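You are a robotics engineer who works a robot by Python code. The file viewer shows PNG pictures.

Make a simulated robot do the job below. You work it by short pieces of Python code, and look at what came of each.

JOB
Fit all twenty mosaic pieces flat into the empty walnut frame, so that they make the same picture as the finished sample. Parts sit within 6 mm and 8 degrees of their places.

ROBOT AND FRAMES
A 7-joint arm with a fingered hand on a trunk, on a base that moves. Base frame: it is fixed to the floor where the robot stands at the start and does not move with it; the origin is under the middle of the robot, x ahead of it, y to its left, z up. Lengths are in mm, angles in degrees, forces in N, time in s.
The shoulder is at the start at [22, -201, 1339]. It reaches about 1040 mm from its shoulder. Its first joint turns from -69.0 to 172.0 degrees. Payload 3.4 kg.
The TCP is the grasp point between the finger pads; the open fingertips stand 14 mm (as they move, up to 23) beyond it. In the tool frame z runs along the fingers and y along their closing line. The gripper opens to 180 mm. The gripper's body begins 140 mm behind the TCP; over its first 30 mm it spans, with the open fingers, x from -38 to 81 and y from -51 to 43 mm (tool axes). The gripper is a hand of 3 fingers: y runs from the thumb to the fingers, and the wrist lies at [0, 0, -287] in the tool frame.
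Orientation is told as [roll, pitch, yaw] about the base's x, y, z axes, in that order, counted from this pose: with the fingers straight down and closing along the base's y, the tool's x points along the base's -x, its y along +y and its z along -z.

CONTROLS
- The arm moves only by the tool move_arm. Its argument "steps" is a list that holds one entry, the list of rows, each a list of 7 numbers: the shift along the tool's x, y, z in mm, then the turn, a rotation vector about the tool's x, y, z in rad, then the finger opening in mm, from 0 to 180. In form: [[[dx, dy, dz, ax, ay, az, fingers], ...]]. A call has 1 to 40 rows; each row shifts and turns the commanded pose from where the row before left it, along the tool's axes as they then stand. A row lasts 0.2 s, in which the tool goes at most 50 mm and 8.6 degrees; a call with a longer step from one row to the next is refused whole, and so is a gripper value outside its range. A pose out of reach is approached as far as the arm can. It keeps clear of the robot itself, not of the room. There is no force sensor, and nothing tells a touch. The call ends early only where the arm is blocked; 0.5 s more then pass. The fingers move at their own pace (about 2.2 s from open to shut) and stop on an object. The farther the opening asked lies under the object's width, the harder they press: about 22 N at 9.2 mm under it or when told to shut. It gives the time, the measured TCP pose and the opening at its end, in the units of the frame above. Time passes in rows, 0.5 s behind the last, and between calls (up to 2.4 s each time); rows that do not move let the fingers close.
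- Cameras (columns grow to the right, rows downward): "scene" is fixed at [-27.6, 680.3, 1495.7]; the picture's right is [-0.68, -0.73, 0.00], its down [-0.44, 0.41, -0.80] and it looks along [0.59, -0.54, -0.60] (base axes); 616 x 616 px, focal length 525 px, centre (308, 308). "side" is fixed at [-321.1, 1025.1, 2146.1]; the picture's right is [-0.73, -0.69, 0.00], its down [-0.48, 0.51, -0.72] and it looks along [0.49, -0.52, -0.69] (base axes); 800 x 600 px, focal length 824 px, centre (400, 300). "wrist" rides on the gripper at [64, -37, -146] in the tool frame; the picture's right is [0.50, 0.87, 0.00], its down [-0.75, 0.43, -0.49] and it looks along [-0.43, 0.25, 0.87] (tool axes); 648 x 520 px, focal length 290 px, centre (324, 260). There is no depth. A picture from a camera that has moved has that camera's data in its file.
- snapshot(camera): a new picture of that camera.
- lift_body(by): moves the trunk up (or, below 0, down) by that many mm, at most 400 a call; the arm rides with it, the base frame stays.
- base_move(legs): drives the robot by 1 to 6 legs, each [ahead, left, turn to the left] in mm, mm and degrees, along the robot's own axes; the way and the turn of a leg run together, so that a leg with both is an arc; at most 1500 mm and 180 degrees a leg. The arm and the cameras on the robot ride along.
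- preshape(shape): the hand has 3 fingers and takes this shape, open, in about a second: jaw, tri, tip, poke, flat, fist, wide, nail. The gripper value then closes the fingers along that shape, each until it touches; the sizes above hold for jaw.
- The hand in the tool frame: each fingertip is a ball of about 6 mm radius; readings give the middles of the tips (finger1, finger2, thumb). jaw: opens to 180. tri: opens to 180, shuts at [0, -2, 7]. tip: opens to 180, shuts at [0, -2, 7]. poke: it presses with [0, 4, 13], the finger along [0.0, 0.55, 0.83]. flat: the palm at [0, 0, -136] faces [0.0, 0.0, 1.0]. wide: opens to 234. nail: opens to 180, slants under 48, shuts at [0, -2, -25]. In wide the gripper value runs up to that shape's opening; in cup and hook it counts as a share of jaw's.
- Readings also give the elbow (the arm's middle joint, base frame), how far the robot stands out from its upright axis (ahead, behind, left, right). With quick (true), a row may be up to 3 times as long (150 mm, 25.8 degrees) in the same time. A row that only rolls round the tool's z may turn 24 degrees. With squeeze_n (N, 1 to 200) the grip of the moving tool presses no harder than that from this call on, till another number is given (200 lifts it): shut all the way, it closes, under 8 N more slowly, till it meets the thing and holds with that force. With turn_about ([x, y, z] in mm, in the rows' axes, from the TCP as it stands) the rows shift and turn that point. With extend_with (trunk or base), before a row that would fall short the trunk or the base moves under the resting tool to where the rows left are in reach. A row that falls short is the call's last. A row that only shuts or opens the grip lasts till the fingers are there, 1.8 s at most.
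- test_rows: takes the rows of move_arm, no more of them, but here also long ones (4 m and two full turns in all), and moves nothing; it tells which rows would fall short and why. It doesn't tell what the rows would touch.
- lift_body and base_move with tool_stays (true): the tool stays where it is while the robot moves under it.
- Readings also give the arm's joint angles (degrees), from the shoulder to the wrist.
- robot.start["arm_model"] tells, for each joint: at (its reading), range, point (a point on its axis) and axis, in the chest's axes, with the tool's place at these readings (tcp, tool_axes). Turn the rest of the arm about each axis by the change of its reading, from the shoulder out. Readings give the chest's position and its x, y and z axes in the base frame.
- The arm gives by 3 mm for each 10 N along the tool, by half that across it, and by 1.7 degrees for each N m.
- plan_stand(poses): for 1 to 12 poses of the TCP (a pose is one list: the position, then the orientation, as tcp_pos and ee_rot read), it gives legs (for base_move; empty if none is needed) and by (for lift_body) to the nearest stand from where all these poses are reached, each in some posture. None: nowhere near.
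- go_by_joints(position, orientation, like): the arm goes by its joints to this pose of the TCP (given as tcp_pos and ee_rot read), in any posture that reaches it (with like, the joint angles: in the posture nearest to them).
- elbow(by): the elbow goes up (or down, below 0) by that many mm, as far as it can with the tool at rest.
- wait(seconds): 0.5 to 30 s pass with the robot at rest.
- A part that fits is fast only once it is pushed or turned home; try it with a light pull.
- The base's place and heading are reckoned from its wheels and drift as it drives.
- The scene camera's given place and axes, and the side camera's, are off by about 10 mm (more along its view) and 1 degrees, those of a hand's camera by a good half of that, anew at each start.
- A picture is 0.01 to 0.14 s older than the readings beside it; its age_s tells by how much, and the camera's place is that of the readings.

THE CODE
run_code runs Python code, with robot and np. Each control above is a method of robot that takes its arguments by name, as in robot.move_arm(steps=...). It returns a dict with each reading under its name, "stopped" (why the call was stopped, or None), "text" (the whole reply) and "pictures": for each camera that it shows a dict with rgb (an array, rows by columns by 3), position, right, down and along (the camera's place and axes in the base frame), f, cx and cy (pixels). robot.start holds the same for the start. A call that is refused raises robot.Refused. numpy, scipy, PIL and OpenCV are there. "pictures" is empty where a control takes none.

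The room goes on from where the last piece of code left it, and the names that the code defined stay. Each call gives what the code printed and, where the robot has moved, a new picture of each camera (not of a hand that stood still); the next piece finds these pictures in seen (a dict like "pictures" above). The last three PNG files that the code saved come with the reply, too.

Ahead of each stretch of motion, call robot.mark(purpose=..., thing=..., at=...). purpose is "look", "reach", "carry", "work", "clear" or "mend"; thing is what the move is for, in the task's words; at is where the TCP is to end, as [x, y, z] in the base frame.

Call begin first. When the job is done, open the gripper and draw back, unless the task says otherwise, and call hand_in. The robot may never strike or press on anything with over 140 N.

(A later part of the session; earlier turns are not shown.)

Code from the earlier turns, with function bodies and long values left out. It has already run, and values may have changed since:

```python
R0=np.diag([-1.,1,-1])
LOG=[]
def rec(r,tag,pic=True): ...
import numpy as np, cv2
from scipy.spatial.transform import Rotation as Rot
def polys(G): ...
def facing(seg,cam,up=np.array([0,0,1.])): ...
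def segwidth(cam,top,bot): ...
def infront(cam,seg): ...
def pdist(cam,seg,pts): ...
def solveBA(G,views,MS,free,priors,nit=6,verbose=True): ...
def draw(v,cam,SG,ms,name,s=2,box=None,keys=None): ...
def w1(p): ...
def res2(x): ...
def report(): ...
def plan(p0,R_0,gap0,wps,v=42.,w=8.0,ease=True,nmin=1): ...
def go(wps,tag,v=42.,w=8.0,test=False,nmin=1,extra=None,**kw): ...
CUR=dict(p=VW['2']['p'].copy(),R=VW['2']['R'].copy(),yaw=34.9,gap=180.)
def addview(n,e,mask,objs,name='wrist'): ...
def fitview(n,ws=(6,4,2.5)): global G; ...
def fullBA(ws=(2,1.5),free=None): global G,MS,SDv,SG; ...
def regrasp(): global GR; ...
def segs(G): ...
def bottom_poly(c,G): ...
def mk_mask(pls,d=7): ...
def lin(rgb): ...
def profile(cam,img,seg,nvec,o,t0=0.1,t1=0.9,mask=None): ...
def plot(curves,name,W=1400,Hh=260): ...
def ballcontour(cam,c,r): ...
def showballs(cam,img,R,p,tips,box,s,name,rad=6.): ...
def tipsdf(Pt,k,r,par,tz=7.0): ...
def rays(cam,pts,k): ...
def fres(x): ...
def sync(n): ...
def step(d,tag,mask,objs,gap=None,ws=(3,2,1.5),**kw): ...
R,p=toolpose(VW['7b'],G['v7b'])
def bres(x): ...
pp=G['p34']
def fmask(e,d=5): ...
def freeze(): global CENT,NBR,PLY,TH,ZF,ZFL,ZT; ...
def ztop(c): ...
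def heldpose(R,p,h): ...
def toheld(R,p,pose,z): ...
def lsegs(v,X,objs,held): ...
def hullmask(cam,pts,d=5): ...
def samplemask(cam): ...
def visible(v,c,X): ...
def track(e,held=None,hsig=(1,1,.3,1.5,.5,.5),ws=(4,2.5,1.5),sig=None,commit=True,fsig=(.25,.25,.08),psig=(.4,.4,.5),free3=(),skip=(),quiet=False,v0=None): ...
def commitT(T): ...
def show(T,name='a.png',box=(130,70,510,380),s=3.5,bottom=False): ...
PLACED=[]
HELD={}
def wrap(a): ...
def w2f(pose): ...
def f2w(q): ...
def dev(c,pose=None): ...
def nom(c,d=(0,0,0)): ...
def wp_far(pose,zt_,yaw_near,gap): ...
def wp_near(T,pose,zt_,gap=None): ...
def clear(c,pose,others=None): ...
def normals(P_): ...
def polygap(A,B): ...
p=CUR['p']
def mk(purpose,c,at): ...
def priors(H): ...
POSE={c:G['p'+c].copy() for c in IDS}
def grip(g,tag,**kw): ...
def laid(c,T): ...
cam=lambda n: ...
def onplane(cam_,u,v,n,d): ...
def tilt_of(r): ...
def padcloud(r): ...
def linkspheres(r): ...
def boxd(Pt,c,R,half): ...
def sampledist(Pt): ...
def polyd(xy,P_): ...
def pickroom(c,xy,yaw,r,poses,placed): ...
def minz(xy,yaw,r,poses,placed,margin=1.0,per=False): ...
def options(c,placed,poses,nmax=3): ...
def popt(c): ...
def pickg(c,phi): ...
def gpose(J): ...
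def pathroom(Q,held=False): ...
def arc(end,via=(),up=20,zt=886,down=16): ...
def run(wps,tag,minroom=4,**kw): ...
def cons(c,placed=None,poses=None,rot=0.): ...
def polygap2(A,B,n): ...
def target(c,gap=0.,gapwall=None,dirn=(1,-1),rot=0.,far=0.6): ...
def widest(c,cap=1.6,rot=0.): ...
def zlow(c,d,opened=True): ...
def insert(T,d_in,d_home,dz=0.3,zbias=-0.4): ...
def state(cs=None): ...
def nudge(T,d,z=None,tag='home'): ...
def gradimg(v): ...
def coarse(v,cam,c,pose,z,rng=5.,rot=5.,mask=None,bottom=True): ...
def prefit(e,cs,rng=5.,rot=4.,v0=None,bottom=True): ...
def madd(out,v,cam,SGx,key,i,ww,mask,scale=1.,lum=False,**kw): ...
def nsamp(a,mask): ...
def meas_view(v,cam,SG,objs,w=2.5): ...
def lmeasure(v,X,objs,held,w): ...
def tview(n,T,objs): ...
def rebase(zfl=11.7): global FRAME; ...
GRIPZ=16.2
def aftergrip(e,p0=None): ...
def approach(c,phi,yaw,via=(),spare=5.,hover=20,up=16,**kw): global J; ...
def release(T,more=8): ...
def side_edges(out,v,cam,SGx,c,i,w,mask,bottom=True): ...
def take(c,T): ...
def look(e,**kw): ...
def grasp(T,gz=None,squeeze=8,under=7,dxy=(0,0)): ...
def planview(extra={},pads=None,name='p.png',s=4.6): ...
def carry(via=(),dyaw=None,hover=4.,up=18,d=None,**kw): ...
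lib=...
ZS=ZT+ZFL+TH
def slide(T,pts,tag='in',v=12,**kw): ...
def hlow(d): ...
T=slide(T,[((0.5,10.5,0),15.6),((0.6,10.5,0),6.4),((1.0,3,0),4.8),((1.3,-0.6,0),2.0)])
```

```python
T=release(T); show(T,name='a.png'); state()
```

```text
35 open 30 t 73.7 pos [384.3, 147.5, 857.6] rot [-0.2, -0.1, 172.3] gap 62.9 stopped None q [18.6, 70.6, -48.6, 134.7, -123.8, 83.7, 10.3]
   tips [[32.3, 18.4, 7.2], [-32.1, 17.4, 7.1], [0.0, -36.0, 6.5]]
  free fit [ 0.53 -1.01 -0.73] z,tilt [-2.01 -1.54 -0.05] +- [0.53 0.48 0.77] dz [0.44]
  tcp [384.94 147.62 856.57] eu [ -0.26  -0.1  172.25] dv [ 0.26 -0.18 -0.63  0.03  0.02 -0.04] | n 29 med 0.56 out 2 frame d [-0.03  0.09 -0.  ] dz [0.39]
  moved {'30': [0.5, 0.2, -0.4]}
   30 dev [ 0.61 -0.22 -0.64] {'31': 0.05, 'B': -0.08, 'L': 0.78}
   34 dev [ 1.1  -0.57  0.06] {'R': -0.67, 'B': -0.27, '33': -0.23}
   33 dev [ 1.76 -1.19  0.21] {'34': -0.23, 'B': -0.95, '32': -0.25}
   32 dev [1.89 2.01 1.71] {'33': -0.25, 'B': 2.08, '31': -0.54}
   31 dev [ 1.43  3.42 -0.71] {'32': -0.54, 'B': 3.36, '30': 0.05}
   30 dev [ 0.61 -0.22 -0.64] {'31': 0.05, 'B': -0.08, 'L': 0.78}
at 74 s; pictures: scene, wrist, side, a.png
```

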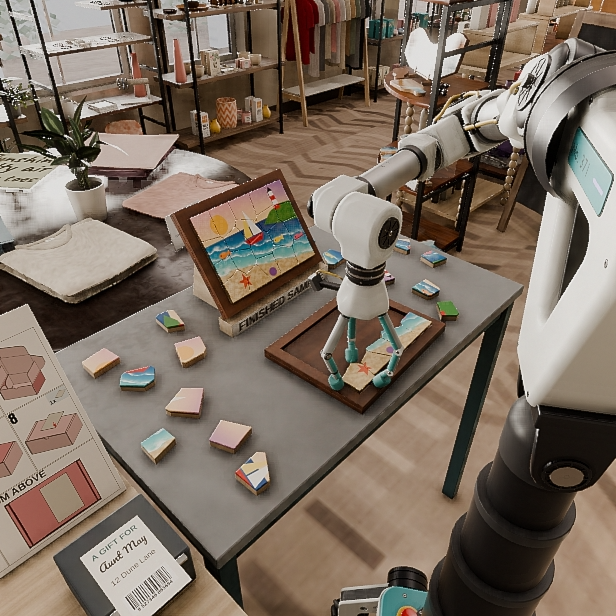

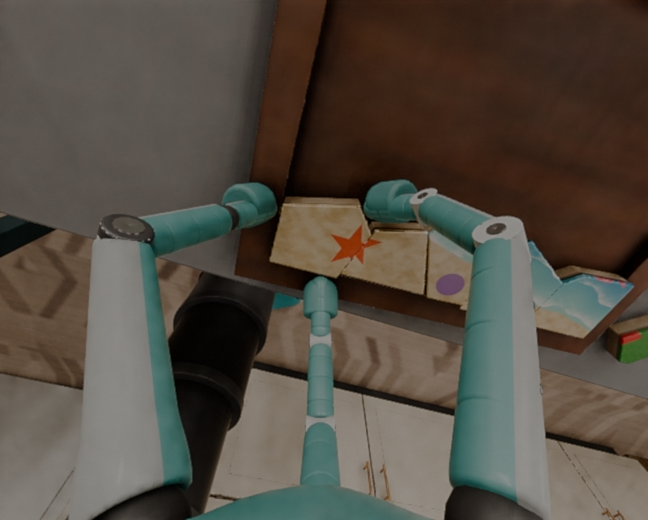

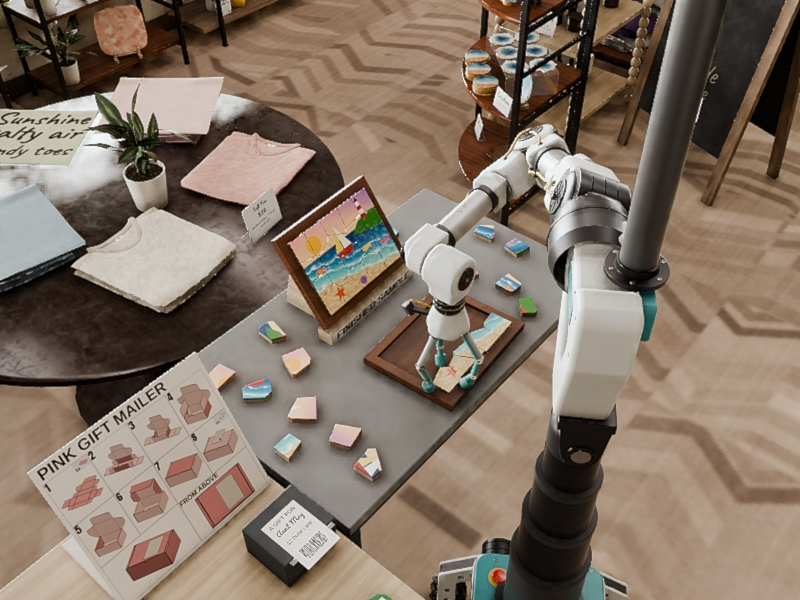

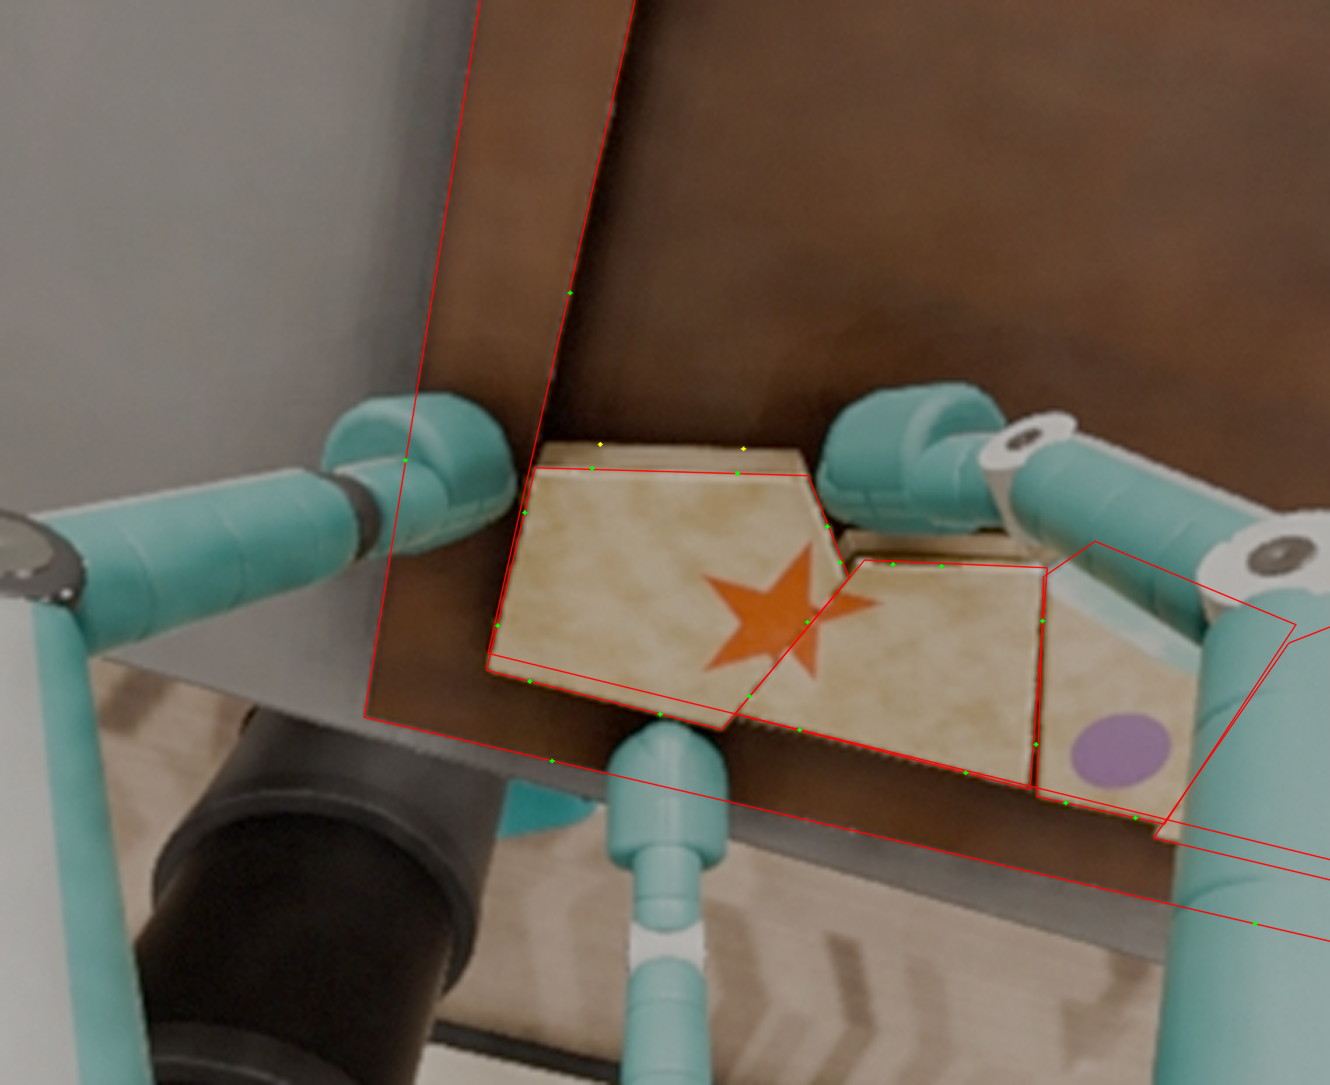

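```python
for o in options('24',PLACED,POSE): print(o['g']['phi'],'r %.1f mg %.1f sc %.1f'%(o['g']['r'],o['g']['mg'],o['g']['score']),'yaw %.0f -> %.0f'%(o['yaw'],o['yaw']+o['dth']),'room',o['room'],'drop %.1f'%o['drop'])
T=approach('24',93,262,spare=6)
if T: show(T)
```

```text
94 r 29.7 mg 8.1 sc 31.9 yaw 23 -> -140 room (np.float64(27.618288123546016), '11') drop 5.3
94 r 29.7 mg 8.1 sc 31.9 yaw 143 -> -20 room (np.float64(27.618288123545994), '11') drop 5.3
94 r 29.7 mg 8.1 sc 31.9 yaw 263 -> 100 room (np.float64(27.618288123545994), '11') drop 5.3
89 r 29.7 mg 5.7 sc 42.5 yaw 18 -> -145 room (np.float64(24.065382640925687), '11') drop 3.8
89 r 29.7 mg 5.7 sc 42.5 yaw 138 -> -25 room (np.float64(24.065382640925687), '11') drop 3.8
89 r 29.7 mg 5.7 sc 42.5 yaw 258 -> 95 room (np.float64(24.065382640925687), '11') drop 3.8
99 r 29.8 mg 6.1 sc 42.7 yaw 28 -> -135 room (np.float64(31.299677153773814), '11') drop 8.1
99 r 29.8 mg 6.1 sc 42.7 yaw 148 -> -15 room (np.float64(31.29967715377379), '11') drop 8.1
99 r 29.8 mg 6.1 sc 42.7 yaw 268 -> 105 room (np.float64(31.29967715377379), '11') drop 8.1
room (np.float64(26.866221852547252), '11') yaw 261.9559341852346 open 59.340548886720185
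36 above 24 t 77.8 pos [535.5, -309.6, 859.7] rot [0.1, -0.7, -98.5] gap 59.1 stopped None q [83.1, 121.2, -116.6, 88.0, -85.5, 57.3, -171.9]
   rows 15 cmd [ 538.61 -308.71  860.96] 261.96 err [-3.11 -0.89 -1.26] tips [[30.4, 17.6, 8.4], [-30.9, 18.2, 6.7], [-0.1, -35.3, 7.2]] chest z 1333.6
  coarse 24 [0. 0. 0.]
  tcp [ 535.04 -308.73  860.8 ] eu [  0.    -0.7  -98.48] dv [-0.59  0.23  0.78 -0.02  0.04  0.01] | n 9 med 0.59 out 2 frame d [0. 0. 0.] dz [0.]
  moved {'11': [0.5, -0.0, -0.0], '24': [-0.4, -0.3, -0.8]}
at 78 s; pictures: scene, wrist, side, a.png
```

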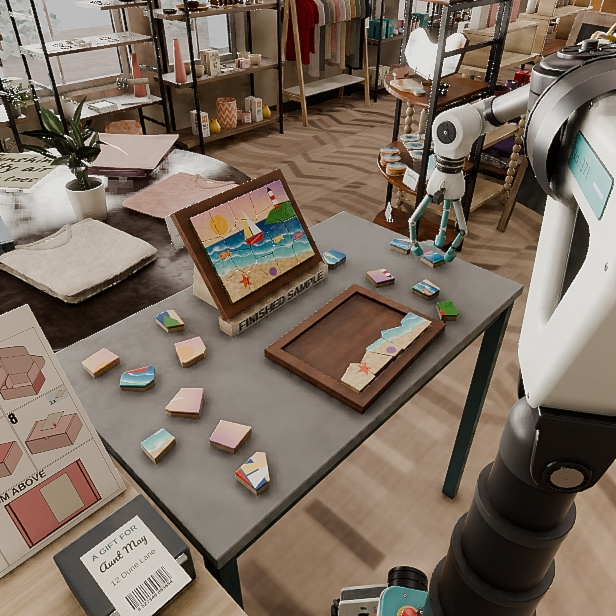

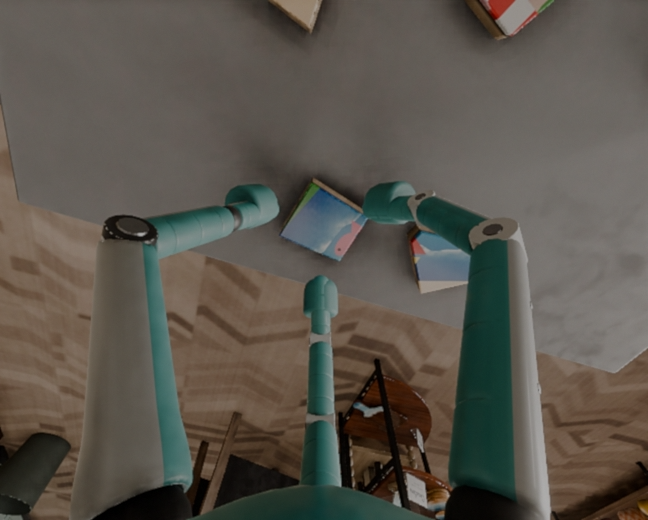

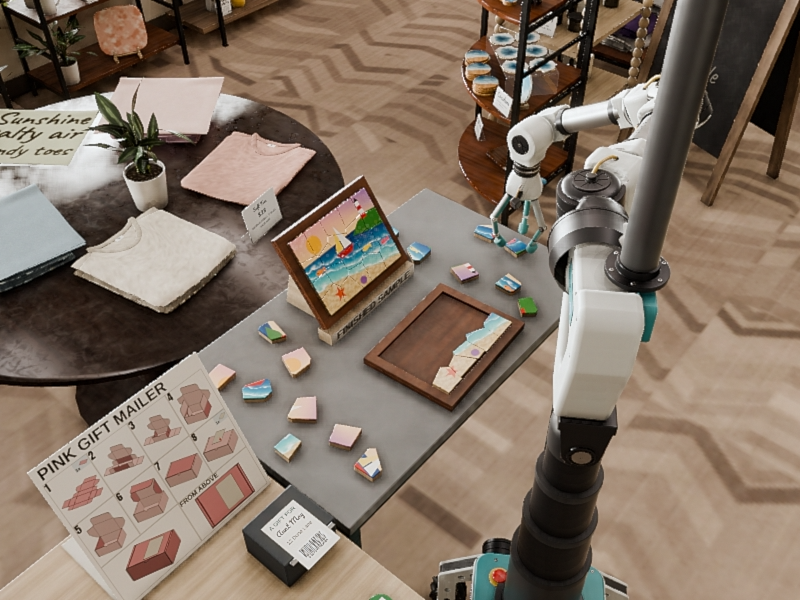

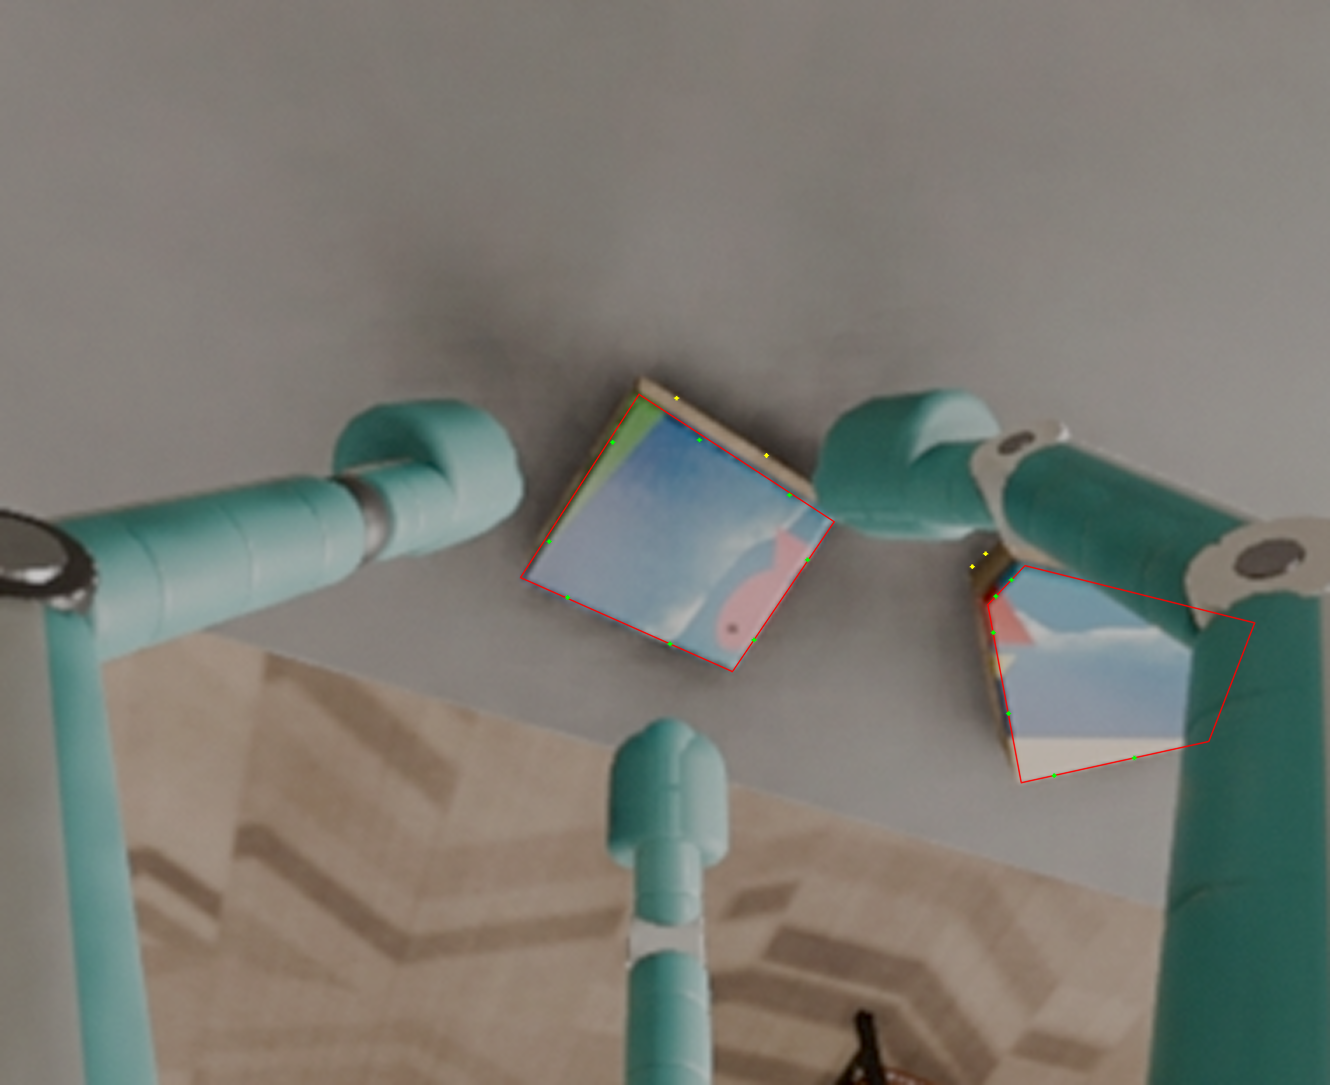

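```python
T=grasp(T,squeeze=4); show(T)
c='24';pose=nom(c,(0.3,-0.5,0));w=wp_far(pose,0,99,0)
planview({c:pose},(np.array(w[:2]),w[3],J['g']['r']-2.8))
print(cons(c)); print(widest(c), target(c,-0.4,-0.5), w)
```

```text
37 grip 24 t 79.1 pos [537.0, -308.5, 861.9] rot [0.1, -0.7, -98.5] gap 59.1 stopped None q [86.7, 122.2, -116.9, 88.3, -88.0, 59.9, -171.4]
   rows 6 cmd [ 541.79 -309.    840.93] 261.57 err [-4.79  0.5  20.97] tips [[30.4, 17.6, 8.4], [-30.9, 18.2, 6.7], [-0.1, -35.3, 7.2]] chest z 1333.5
  coarse 24 [0.8 0.  1. ]
  free fit z,tilt [-3.33 -0.42 -2.48] +- [0.87 0.84 0.87]
  tcp [ 535.87 -307.53  861.75] eu [  0.    -0.63 -98.42] dv [-0.72  0.18  0.1   0.03  0.07  0.  ] | n 8 med 0.75 out 2 frame d [0. 0. 0.] dz [0.]
  moved {'24': [-0.5, 0.0, -0.6]}
held [ -3.22   0.83  37.04 176.93   0.     0.63]
  grip centre in tool [-0.54  2.86 37.01] width 47.3 read 59.1 edges 4
[('R', array([1., 0.]), np.float64(0.45743662963170095)), ('34', array([ 0.08, -1.  ]), np.float64(1.1711461806120838))]
(array([-1.14,  0.34,  0.  ]), np.float64(1.6)) [ 0.96 -1.5   0.  ] (np.float64(455.07962033303284), np.float64(-47.77224604426092), np.float64(37.03680760733942), np.float64(99.31410371765702), 0)
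at 79 s; pictures: scene, wrist, side, a.png, p.png
```

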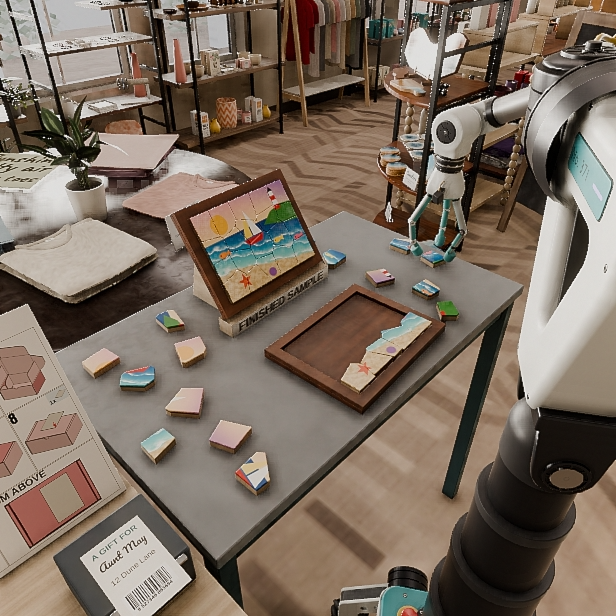

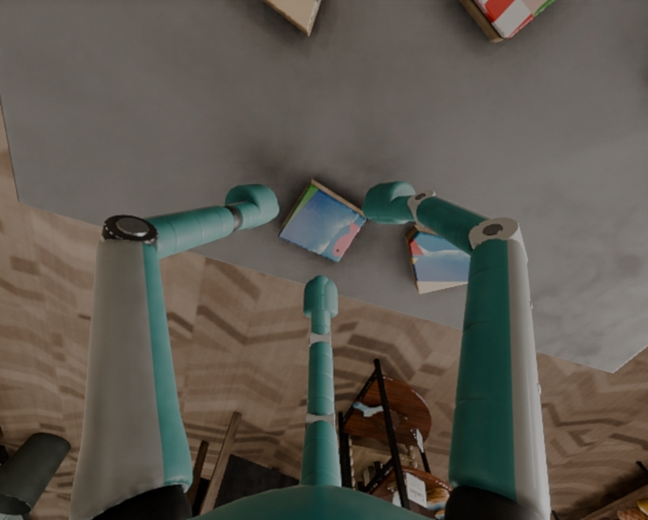

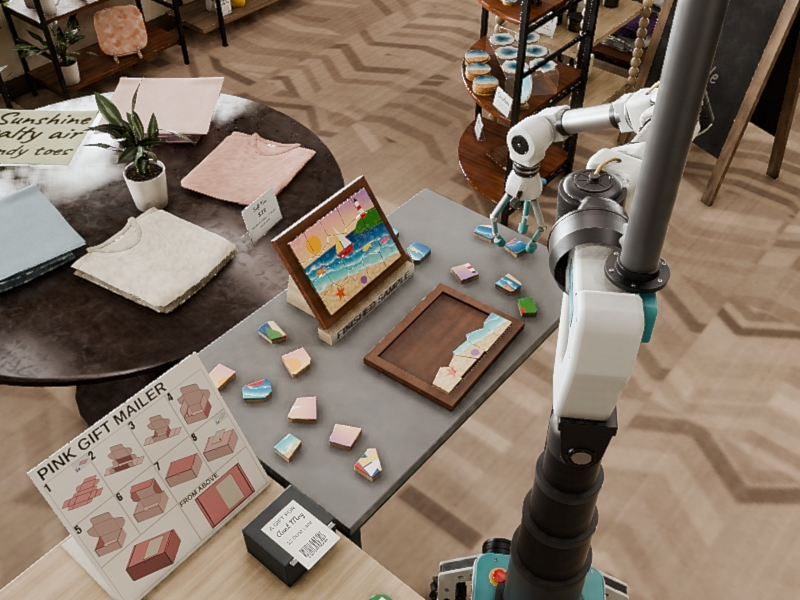

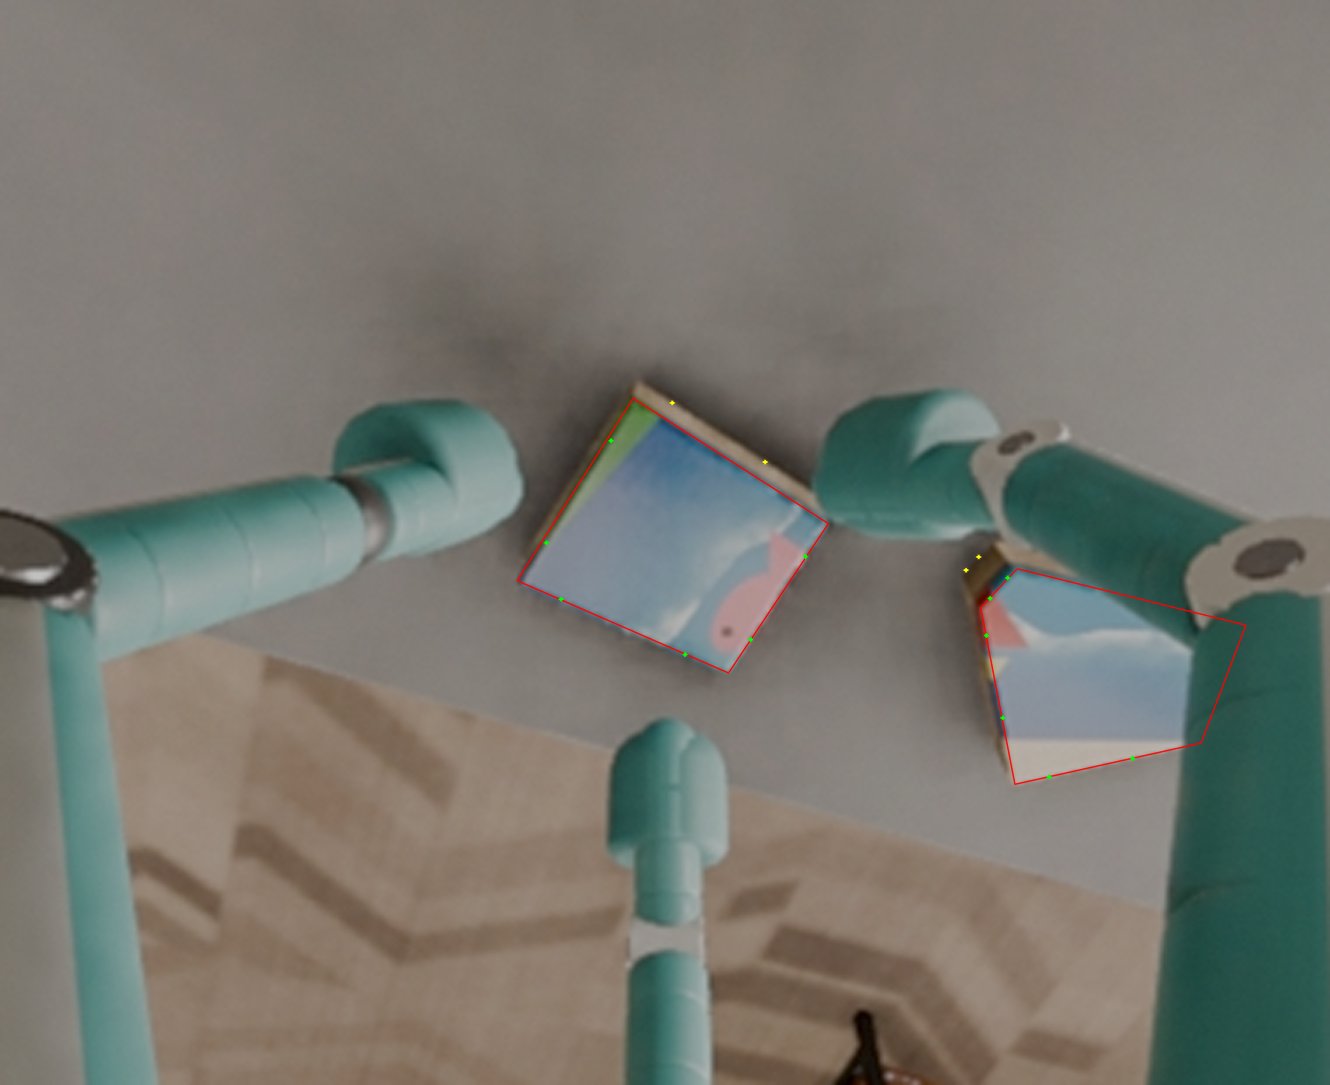

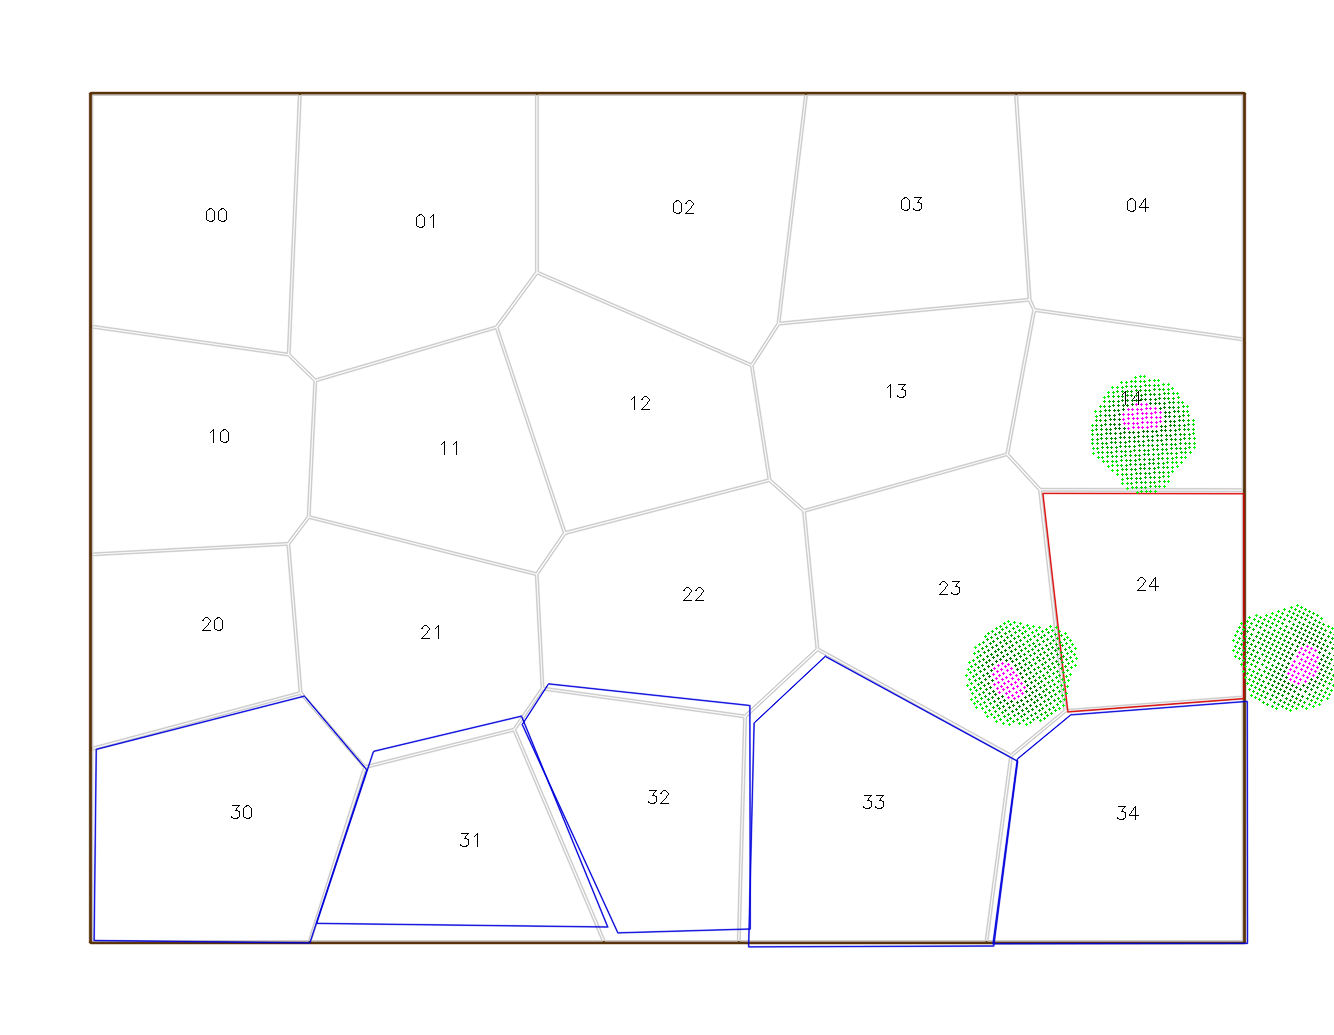

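```python
HELD.pop('c',None)
e=LOG[-1]; print(e.keys()); print(e.get('text'))
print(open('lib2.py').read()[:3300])
```

```text
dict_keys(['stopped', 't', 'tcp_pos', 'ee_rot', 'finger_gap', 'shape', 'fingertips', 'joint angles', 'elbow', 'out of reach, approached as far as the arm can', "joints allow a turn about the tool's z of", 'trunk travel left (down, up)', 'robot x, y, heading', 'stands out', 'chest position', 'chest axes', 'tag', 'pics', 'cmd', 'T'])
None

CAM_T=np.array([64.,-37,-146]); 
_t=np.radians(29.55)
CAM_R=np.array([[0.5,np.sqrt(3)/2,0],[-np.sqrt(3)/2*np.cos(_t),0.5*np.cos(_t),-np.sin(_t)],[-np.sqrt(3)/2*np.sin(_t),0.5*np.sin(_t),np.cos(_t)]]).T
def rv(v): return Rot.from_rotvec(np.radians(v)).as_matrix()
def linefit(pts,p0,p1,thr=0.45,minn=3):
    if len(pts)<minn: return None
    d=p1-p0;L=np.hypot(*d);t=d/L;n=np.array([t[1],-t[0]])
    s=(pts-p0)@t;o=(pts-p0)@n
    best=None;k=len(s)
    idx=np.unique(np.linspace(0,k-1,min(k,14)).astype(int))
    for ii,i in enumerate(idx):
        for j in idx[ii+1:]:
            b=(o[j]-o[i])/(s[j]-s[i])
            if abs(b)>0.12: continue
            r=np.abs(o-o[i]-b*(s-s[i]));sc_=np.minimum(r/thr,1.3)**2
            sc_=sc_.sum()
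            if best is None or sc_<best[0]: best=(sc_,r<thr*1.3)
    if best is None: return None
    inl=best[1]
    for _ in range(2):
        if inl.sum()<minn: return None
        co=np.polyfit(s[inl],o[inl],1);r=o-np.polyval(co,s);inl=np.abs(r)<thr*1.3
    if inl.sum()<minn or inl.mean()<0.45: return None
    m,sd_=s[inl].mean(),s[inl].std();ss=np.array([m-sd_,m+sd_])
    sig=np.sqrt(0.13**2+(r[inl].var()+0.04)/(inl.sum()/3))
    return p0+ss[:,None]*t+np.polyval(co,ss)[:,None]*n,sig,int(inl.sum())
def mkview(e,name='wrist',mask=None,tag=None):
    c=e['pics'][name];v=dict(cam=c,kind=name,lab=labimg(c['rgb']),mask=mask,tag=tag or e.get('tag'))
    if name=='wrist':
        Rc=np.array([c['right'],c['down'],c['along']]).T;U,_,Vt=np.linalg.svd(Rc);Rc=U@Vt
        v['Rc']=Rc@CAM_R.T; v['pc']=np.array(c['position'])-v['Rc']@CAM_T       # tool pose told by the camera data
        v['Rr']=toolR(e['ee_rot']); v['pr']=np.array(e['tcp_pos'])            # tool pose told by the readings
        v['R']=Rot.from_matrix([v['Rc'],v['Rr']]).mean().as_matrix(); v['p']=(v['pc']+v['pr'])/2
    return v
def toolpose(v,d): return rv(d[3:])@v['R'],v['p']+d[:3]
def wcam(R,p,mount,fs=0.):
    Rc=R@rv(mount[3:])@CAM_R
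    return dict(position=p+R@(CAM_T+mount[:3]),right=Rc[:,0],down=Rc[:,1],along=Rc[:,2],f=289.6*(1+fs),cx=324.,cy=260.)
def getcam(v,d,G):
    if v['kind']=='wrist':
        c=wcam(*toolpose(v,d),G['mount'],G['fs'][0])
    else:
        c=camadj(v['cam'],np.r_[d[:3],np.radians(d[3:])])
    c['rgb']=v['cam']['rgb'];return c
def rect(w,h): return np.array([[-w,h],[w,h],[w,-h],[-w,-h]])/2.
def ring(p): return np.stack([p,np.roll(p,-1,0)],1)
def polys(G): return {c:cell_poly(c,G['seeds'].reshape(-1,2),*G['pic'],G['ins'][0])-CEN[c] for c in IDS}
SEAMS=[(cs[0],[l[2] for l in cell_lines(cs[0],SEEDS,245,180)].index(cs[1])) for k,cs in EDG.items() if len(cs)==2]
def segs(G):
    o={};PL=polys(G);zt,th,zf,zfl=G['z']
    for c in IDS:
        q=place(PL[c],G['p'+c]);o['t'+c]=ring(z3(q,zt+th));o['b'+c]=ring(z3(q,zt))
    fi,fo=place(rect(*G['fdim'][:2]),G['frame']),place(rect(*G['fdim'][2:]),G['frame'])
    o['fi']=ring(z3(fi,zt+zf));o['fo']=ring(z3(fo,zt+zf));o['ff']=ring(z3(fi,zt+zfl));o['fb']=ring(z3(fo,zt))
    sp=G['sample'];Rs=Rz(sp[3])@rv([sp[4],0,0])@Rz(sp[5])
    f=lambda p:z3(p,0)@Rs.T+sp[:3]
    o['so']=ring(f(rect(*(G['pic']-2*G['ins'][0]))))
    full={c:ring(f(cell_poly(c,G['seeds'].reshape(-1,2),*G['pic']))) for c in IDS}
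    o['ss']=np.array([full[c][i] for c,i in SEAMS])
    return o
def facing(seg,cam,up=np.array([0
at 79 s; pictures: none, as the robot has not moved
```

```python
for k in ['out of reach, approached as far as the arm can',"joints allow a turn about the tool's z of",'elbow','trunk travel left (down, up)','stands out']: print(k,e[k], LOG[-2].get(k))
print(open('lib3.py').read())
print(robot.start['arm_model'])
g=CUR['gap']
for rows in ([[0,0,10,0,0,0,g],[0,0,10,0,0,0,g]], [[0,0,10,0,0,np.radians(4),g],[0,0,10,0,0,0,g]],[[0,0,10,0,0,np.radians(-4),g],[0,0,10,0,0,0,g]]):
    print(robot.test_rows(steps=[rows])['text'])
```

```text
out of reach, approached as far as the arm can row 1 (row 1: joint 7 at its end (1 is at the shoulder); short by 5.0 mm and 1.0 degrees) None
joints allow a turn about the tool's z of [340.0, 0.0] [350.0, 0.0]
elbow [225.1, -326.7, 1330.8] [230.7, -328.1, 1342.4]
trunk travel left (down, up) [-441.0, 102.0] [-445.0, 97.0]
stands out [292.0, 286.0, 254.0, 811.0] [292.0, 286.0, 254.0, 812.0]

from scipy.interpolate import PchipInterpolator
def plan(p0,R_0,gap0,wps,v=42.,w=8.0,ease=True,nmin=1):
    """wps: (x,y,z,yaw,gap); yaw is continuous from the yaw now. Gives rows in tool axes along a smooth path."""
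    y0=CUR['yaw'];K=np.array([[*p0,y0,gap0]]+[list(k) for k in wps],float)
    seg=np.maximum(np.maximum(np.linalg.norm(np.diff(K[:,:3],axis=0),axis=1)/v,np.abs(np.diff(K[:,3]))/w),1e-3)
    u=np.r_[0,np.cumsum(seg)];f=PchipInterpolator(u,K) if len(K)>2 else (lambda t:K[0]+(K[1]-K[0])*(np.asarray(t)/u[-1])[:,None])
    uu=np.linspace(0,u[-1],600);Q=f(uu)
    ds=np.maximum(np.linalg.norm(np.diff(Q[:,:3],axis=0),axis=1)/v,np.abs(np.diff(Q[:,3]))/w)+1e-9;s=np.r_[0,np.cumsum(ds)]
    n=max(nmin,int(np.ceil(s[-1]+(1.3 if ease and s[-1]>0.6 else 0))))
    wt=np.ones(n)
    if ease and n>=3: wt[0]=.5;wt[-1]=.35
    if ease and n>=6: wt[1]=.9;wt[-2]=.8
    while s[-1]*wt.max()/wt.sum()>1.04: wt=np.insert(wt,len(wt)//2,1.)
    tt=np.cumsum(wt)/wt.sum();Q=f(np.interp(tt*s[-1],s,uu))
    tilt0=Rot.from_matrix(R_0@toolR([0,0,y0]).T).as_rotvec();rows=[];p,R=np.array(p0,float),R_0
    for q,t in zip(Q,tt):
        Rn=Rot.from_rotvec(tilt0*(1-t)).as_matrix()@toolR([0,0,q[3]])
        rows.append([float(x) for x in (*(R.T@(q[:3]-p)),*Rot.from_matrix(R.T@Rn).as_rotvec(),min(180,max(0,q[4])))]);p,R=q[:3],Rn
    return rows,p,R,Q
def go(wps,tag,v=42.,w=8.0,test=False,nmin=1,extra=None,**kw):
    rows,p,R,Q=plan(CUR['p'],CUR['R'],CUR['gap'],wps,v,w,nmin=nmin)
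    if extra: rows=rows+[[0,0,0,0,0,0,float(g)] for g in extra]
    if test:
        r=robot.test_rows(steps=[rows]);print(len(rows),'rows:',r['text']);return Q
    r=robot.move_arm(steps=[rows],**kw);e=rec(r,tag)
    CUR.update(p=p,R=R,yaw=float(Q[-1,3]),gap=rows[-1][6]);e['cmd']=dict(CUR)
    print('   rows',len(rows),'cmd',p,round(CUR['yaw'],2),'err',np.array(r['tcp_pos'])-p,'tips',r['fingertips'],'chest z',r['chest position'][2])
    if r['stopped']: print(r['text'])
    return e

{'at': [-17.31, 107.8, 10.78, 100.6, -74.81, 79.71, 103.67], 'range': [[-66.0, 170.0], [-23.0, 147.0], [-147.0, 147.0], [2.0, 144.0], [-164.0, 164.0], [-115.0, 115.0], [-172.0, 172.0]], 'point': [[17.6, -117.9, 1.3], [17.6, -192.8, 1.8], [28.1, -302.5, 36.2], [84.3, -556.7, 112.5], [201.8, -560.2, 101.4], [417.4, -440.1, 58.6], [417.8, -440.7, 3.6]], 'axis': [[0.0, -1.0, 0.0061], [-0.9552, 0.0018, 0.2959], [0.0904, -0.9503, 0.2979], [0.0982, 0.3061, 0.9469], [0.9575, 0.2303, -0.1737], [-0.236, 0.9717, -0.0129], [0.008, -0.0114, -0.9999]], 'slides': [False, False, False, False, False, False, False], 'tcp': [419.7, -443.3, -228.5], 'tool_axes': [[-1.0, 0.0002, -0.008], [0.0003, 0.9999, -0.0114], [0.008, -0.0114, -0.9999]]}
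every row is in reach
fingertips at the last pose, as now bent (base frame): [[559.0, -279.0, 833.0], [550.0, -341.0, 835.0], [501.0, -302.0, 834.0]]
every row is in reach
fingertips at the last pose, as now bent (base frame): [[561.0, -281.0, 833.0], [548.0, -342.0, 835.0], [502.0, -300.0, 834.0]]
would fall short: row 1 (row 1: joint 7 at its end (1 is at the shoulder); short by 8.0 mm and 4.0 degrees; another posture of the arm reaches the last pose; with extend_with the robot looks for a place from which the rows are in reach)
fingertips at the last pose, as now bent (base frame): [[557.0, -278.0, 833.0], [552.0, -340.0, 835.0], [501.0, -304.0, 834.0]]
at 79 s; pictures: scene, wrist, side
```

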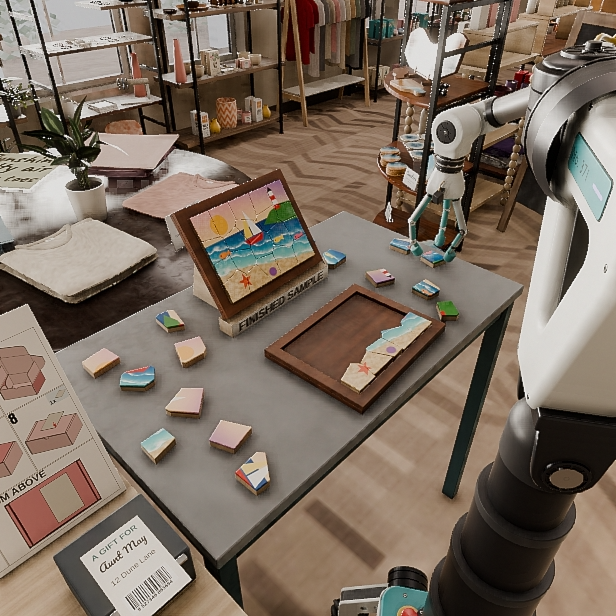

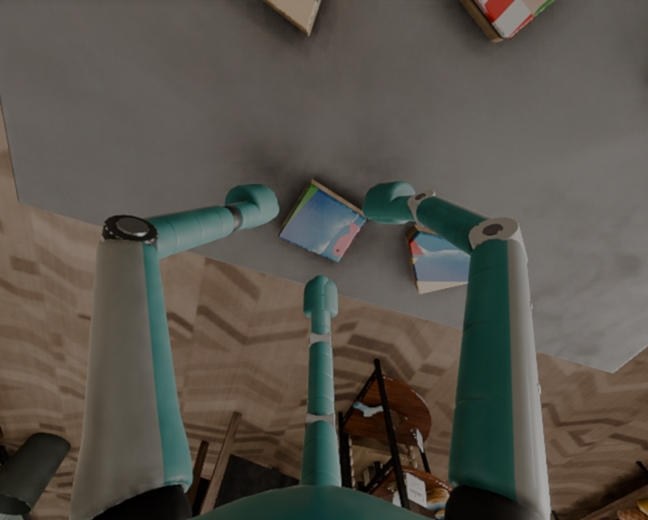

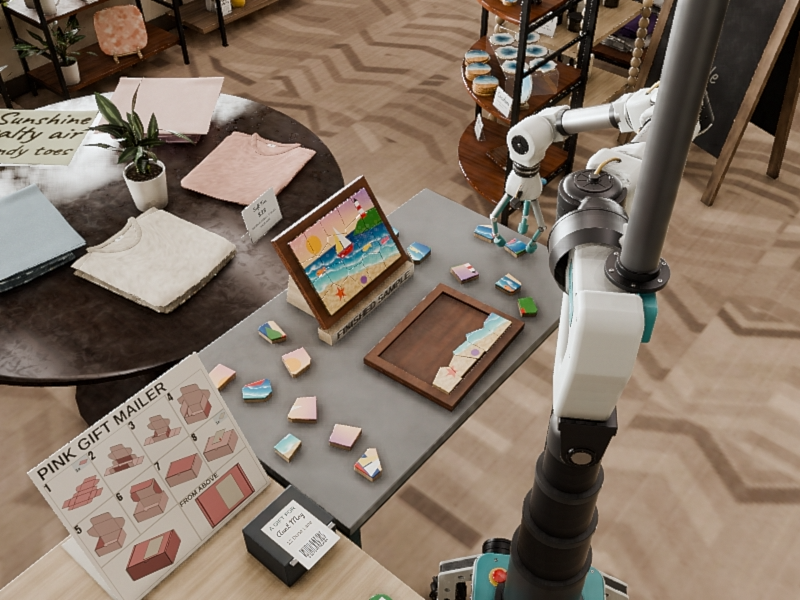

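```python
lib=r'''
import re,json
def drytips(row):
    t=robot.test_rows(steps=[[[float(x) for x in row]]])['text'];m=re.search(r'\(base frame\): (\[\[.*?\]\])',t);return np.array(json.loads(m.group(1)))
def cmdpose(gap):
    tl=np.array(LOG[-1]['fingertips']);A=[]
    for k in range(3):
        d=np.zeros(3);d[k]=1900;A.append((drytips([*d,0,0,0,gap]).mean(0)-drytips([*-d,0,0,0,gap]).mean(0))/3800)
    U,_,Vt=np.linalg.svd(np.array(A).T);R=U@Vt;rng=np.random.default_rng(1);ps=[]
    for i in range(8):
        d=rng.uniform(-1.5,1.5,3);ps.append(drytips([*d,0,0,0,gap])-(tl+d)@R.T)
    ps=np.array(ps);return ps.mean((0,1)),R,ps.mean(0)
'''
open('lib11.py','a').write(lib);exec(lib)
p,R,pp=cmdpose(59.3);print(p,pp,Rot.from_matrix(R@R0.T).as_euler('xyz',degrees=True))
```

```text
Traceback (most recent call last):
  File "code82", line 15, in <module>
    p,R,pp=cmdpose(59.3);print(p,pp,Rot.from_matrix(R@R0.T).as_euler('xyz',degrees=True))
           ~~~~~~~^^^^^^
Refused: 1900.0 is not a number from -1500 to 1500
at 79 s; pictures: none, as the robot has not moved
```

```python
lib=lib.replace('1900','1400').replace('3800','2800');exec(lib);open('lib11.py','a').write(lib)
print(robot.test_rows(steps=[[[0,0,-1400,0,0,0,59.3]]])['text'])
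p,R,pp=cmdpose(59.3);print(p,pp,Rot.from_matrix(R@R0.T).as_euler('xyz',degrees=True))
```

```text
would fall short: row 1 (row 1: joint 6, 7 at its end (1 is at the shoulder); short by 975.0 mm and 0.0 degrees; no clear posture reaches the last pose from here; with extend_with the robot looks for a place from which the rows are in reach)
fingertips at the last pose, as now bent (base frame): [[559.0, -258.0, 2253.0], [550.0, -319.0, 2255.0], [501.0, -280.0, 2254.0]]
[ 536.73 -306.71  861.63] [[ 537.26 -306.49  861.85]
 [ 536.77 -306.95  861.22]
 [ 536.15 -306.69  861.82]] [  0.15  -0.87 -98.65]
at 79 s; pictures: scene, wrist, side
```

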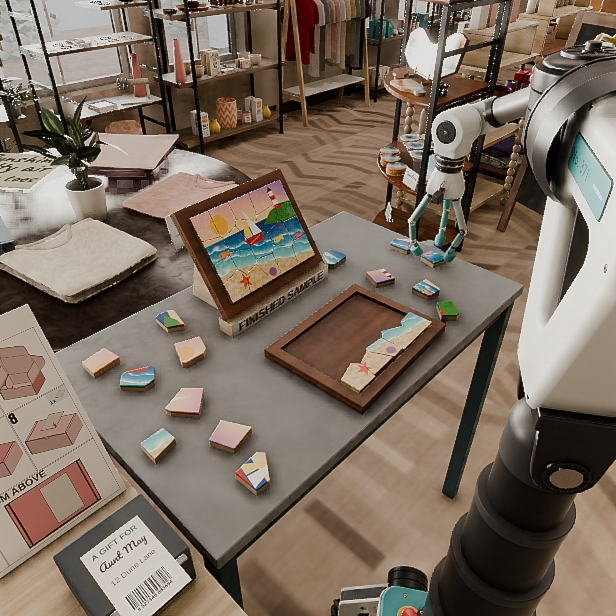

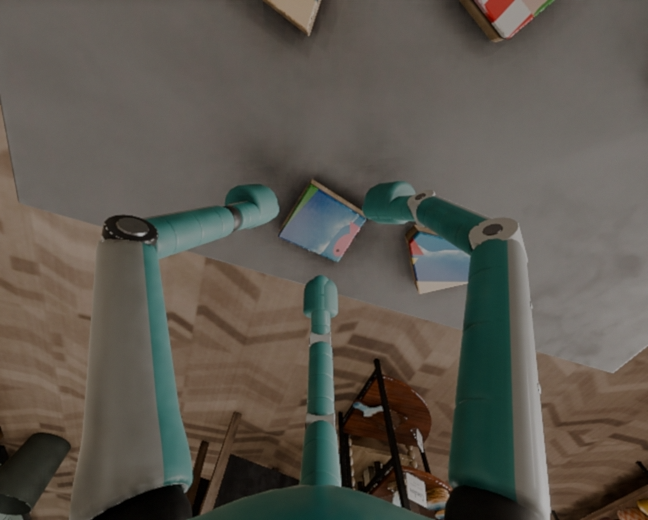

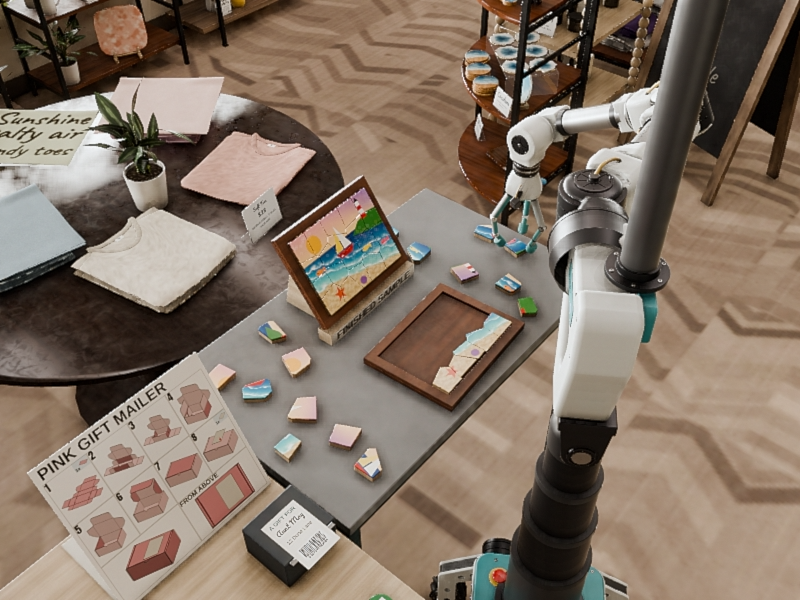

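```python
CUR.update(p=p,R=R,yaw=360-98.65,gap=59.34);LOG[-1]['cmd']=dict(CUR)
lib=r'''
def grasp(T,gz=None,squeeze=4,under=7,dxy=(0,0)):
    c=J['c'];xy,y=gpose(J);E=T['e']['cmd']['p']-T['p'];ey=wrap(T['e']['cmd']['yaw']-T['eu'][2]);z=ZT+TH+(gz or GRIPZ)
    E[2]=0.5*E[2]-0.1;p=np.r_[xy+dxy,z]+E;J['shut']=2*(J['g']['r']-6)-under;g_=CUR['gap']
    wps=[(p[0],p[1],p[2]+11,y+ey,g_),(*p,y+ey,g_)]
    t=robot.test_rows(steps=[plan(CUR['p'],CUR['R'],g_,wps,20)[0]])['text']
    if not t.startswith('every row'): print('NOT RUN',t);return T
    e=go(wps,'grip '+c,v=20,extra=[g_,J['shut']],squeeze_n=squeeze)
    return aftergrip(e)
'''
open('lib11.py','a').write(lib);exec(lib)
J['g']=pickg('24',89);print(gpose(J),J['g'])
T=track(LOG[-1],sig={'24':(1,1,1.5)},ws=(2,1.5))
mk('reach','24',(*gpose(J)[0],ZT+TH+GRIPZ))
T=grasp(T);show(T)
```

```text
(array([ 538.84, -308.09]), np.float64(257.5052859935469)) {'score': np.float64(42.47345221770999), 'phi': 89, 'c': array([ 3.72, -2.  ]), 'r': np.float64(29.74152989686361), 'off': array([ 0.88, 22.48, 31.  ]), 'mg': np.float64(5.669567089918836), 'need': np.float64(11.783110458892356), 'tr': [0, 3, 1], 'cp': array([[  4.23,  21.74],
       [-16.33, -15.73],
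       [ 23.22, -17.32]])}
  tcp [ 535.94 -307.54  861.81] eu [  0.01  -0.63 -98.43] dv [-0.65  0.17  0.15  0.03  0.06 -0.  ] | n 8 med 0.75 out 1 frame d [0. 0. 0.] dz [0.]
  moved {}
38 grip 24 t 81.3 pos [541.7, -307.1, 840.0] rot [0.1, -0.2, -102.9] gap 43.7 stopped None q [88.1, 120.3, -121.0, 85.7, -86.4, 56.8, -168.2]
   rows 6 cmd [ 539.72 -307.29  840.77] 257.25 err [ 1.98  0.19 -0.77] tips [[22.6, 11.8, 7.0], [-25.2, 14.2, 6.4], [-0.8, -27.3, 6.8]] chest z 1333.5
  coarse 24 [ 2.4 -1.2 -2. ]
  free fit z,tilt [-3.2   0.75 -2.02] +- [0.8  0.8  0.95]
  tcp [ 540.2  -307.96  840.76] eu [   0.16   -0.18 -102.93] dv [-0.97 -0.38  0.77 -0.03  0.02 -0.01] | n 7 med 0.66 out 2 frame d [0. 0. 0.] dz [0.]
  moved {'24': [-0.1, -0.2, -0.6]}
held [ -4.96  -0.62  16.01 178.76   0.16   0.18]
  grip centre in tool [-1.28  1.46 16.01] width 47.5 read 43.7 edges 5
at 81 s; pictures: scene, wrist, side, a.png
```

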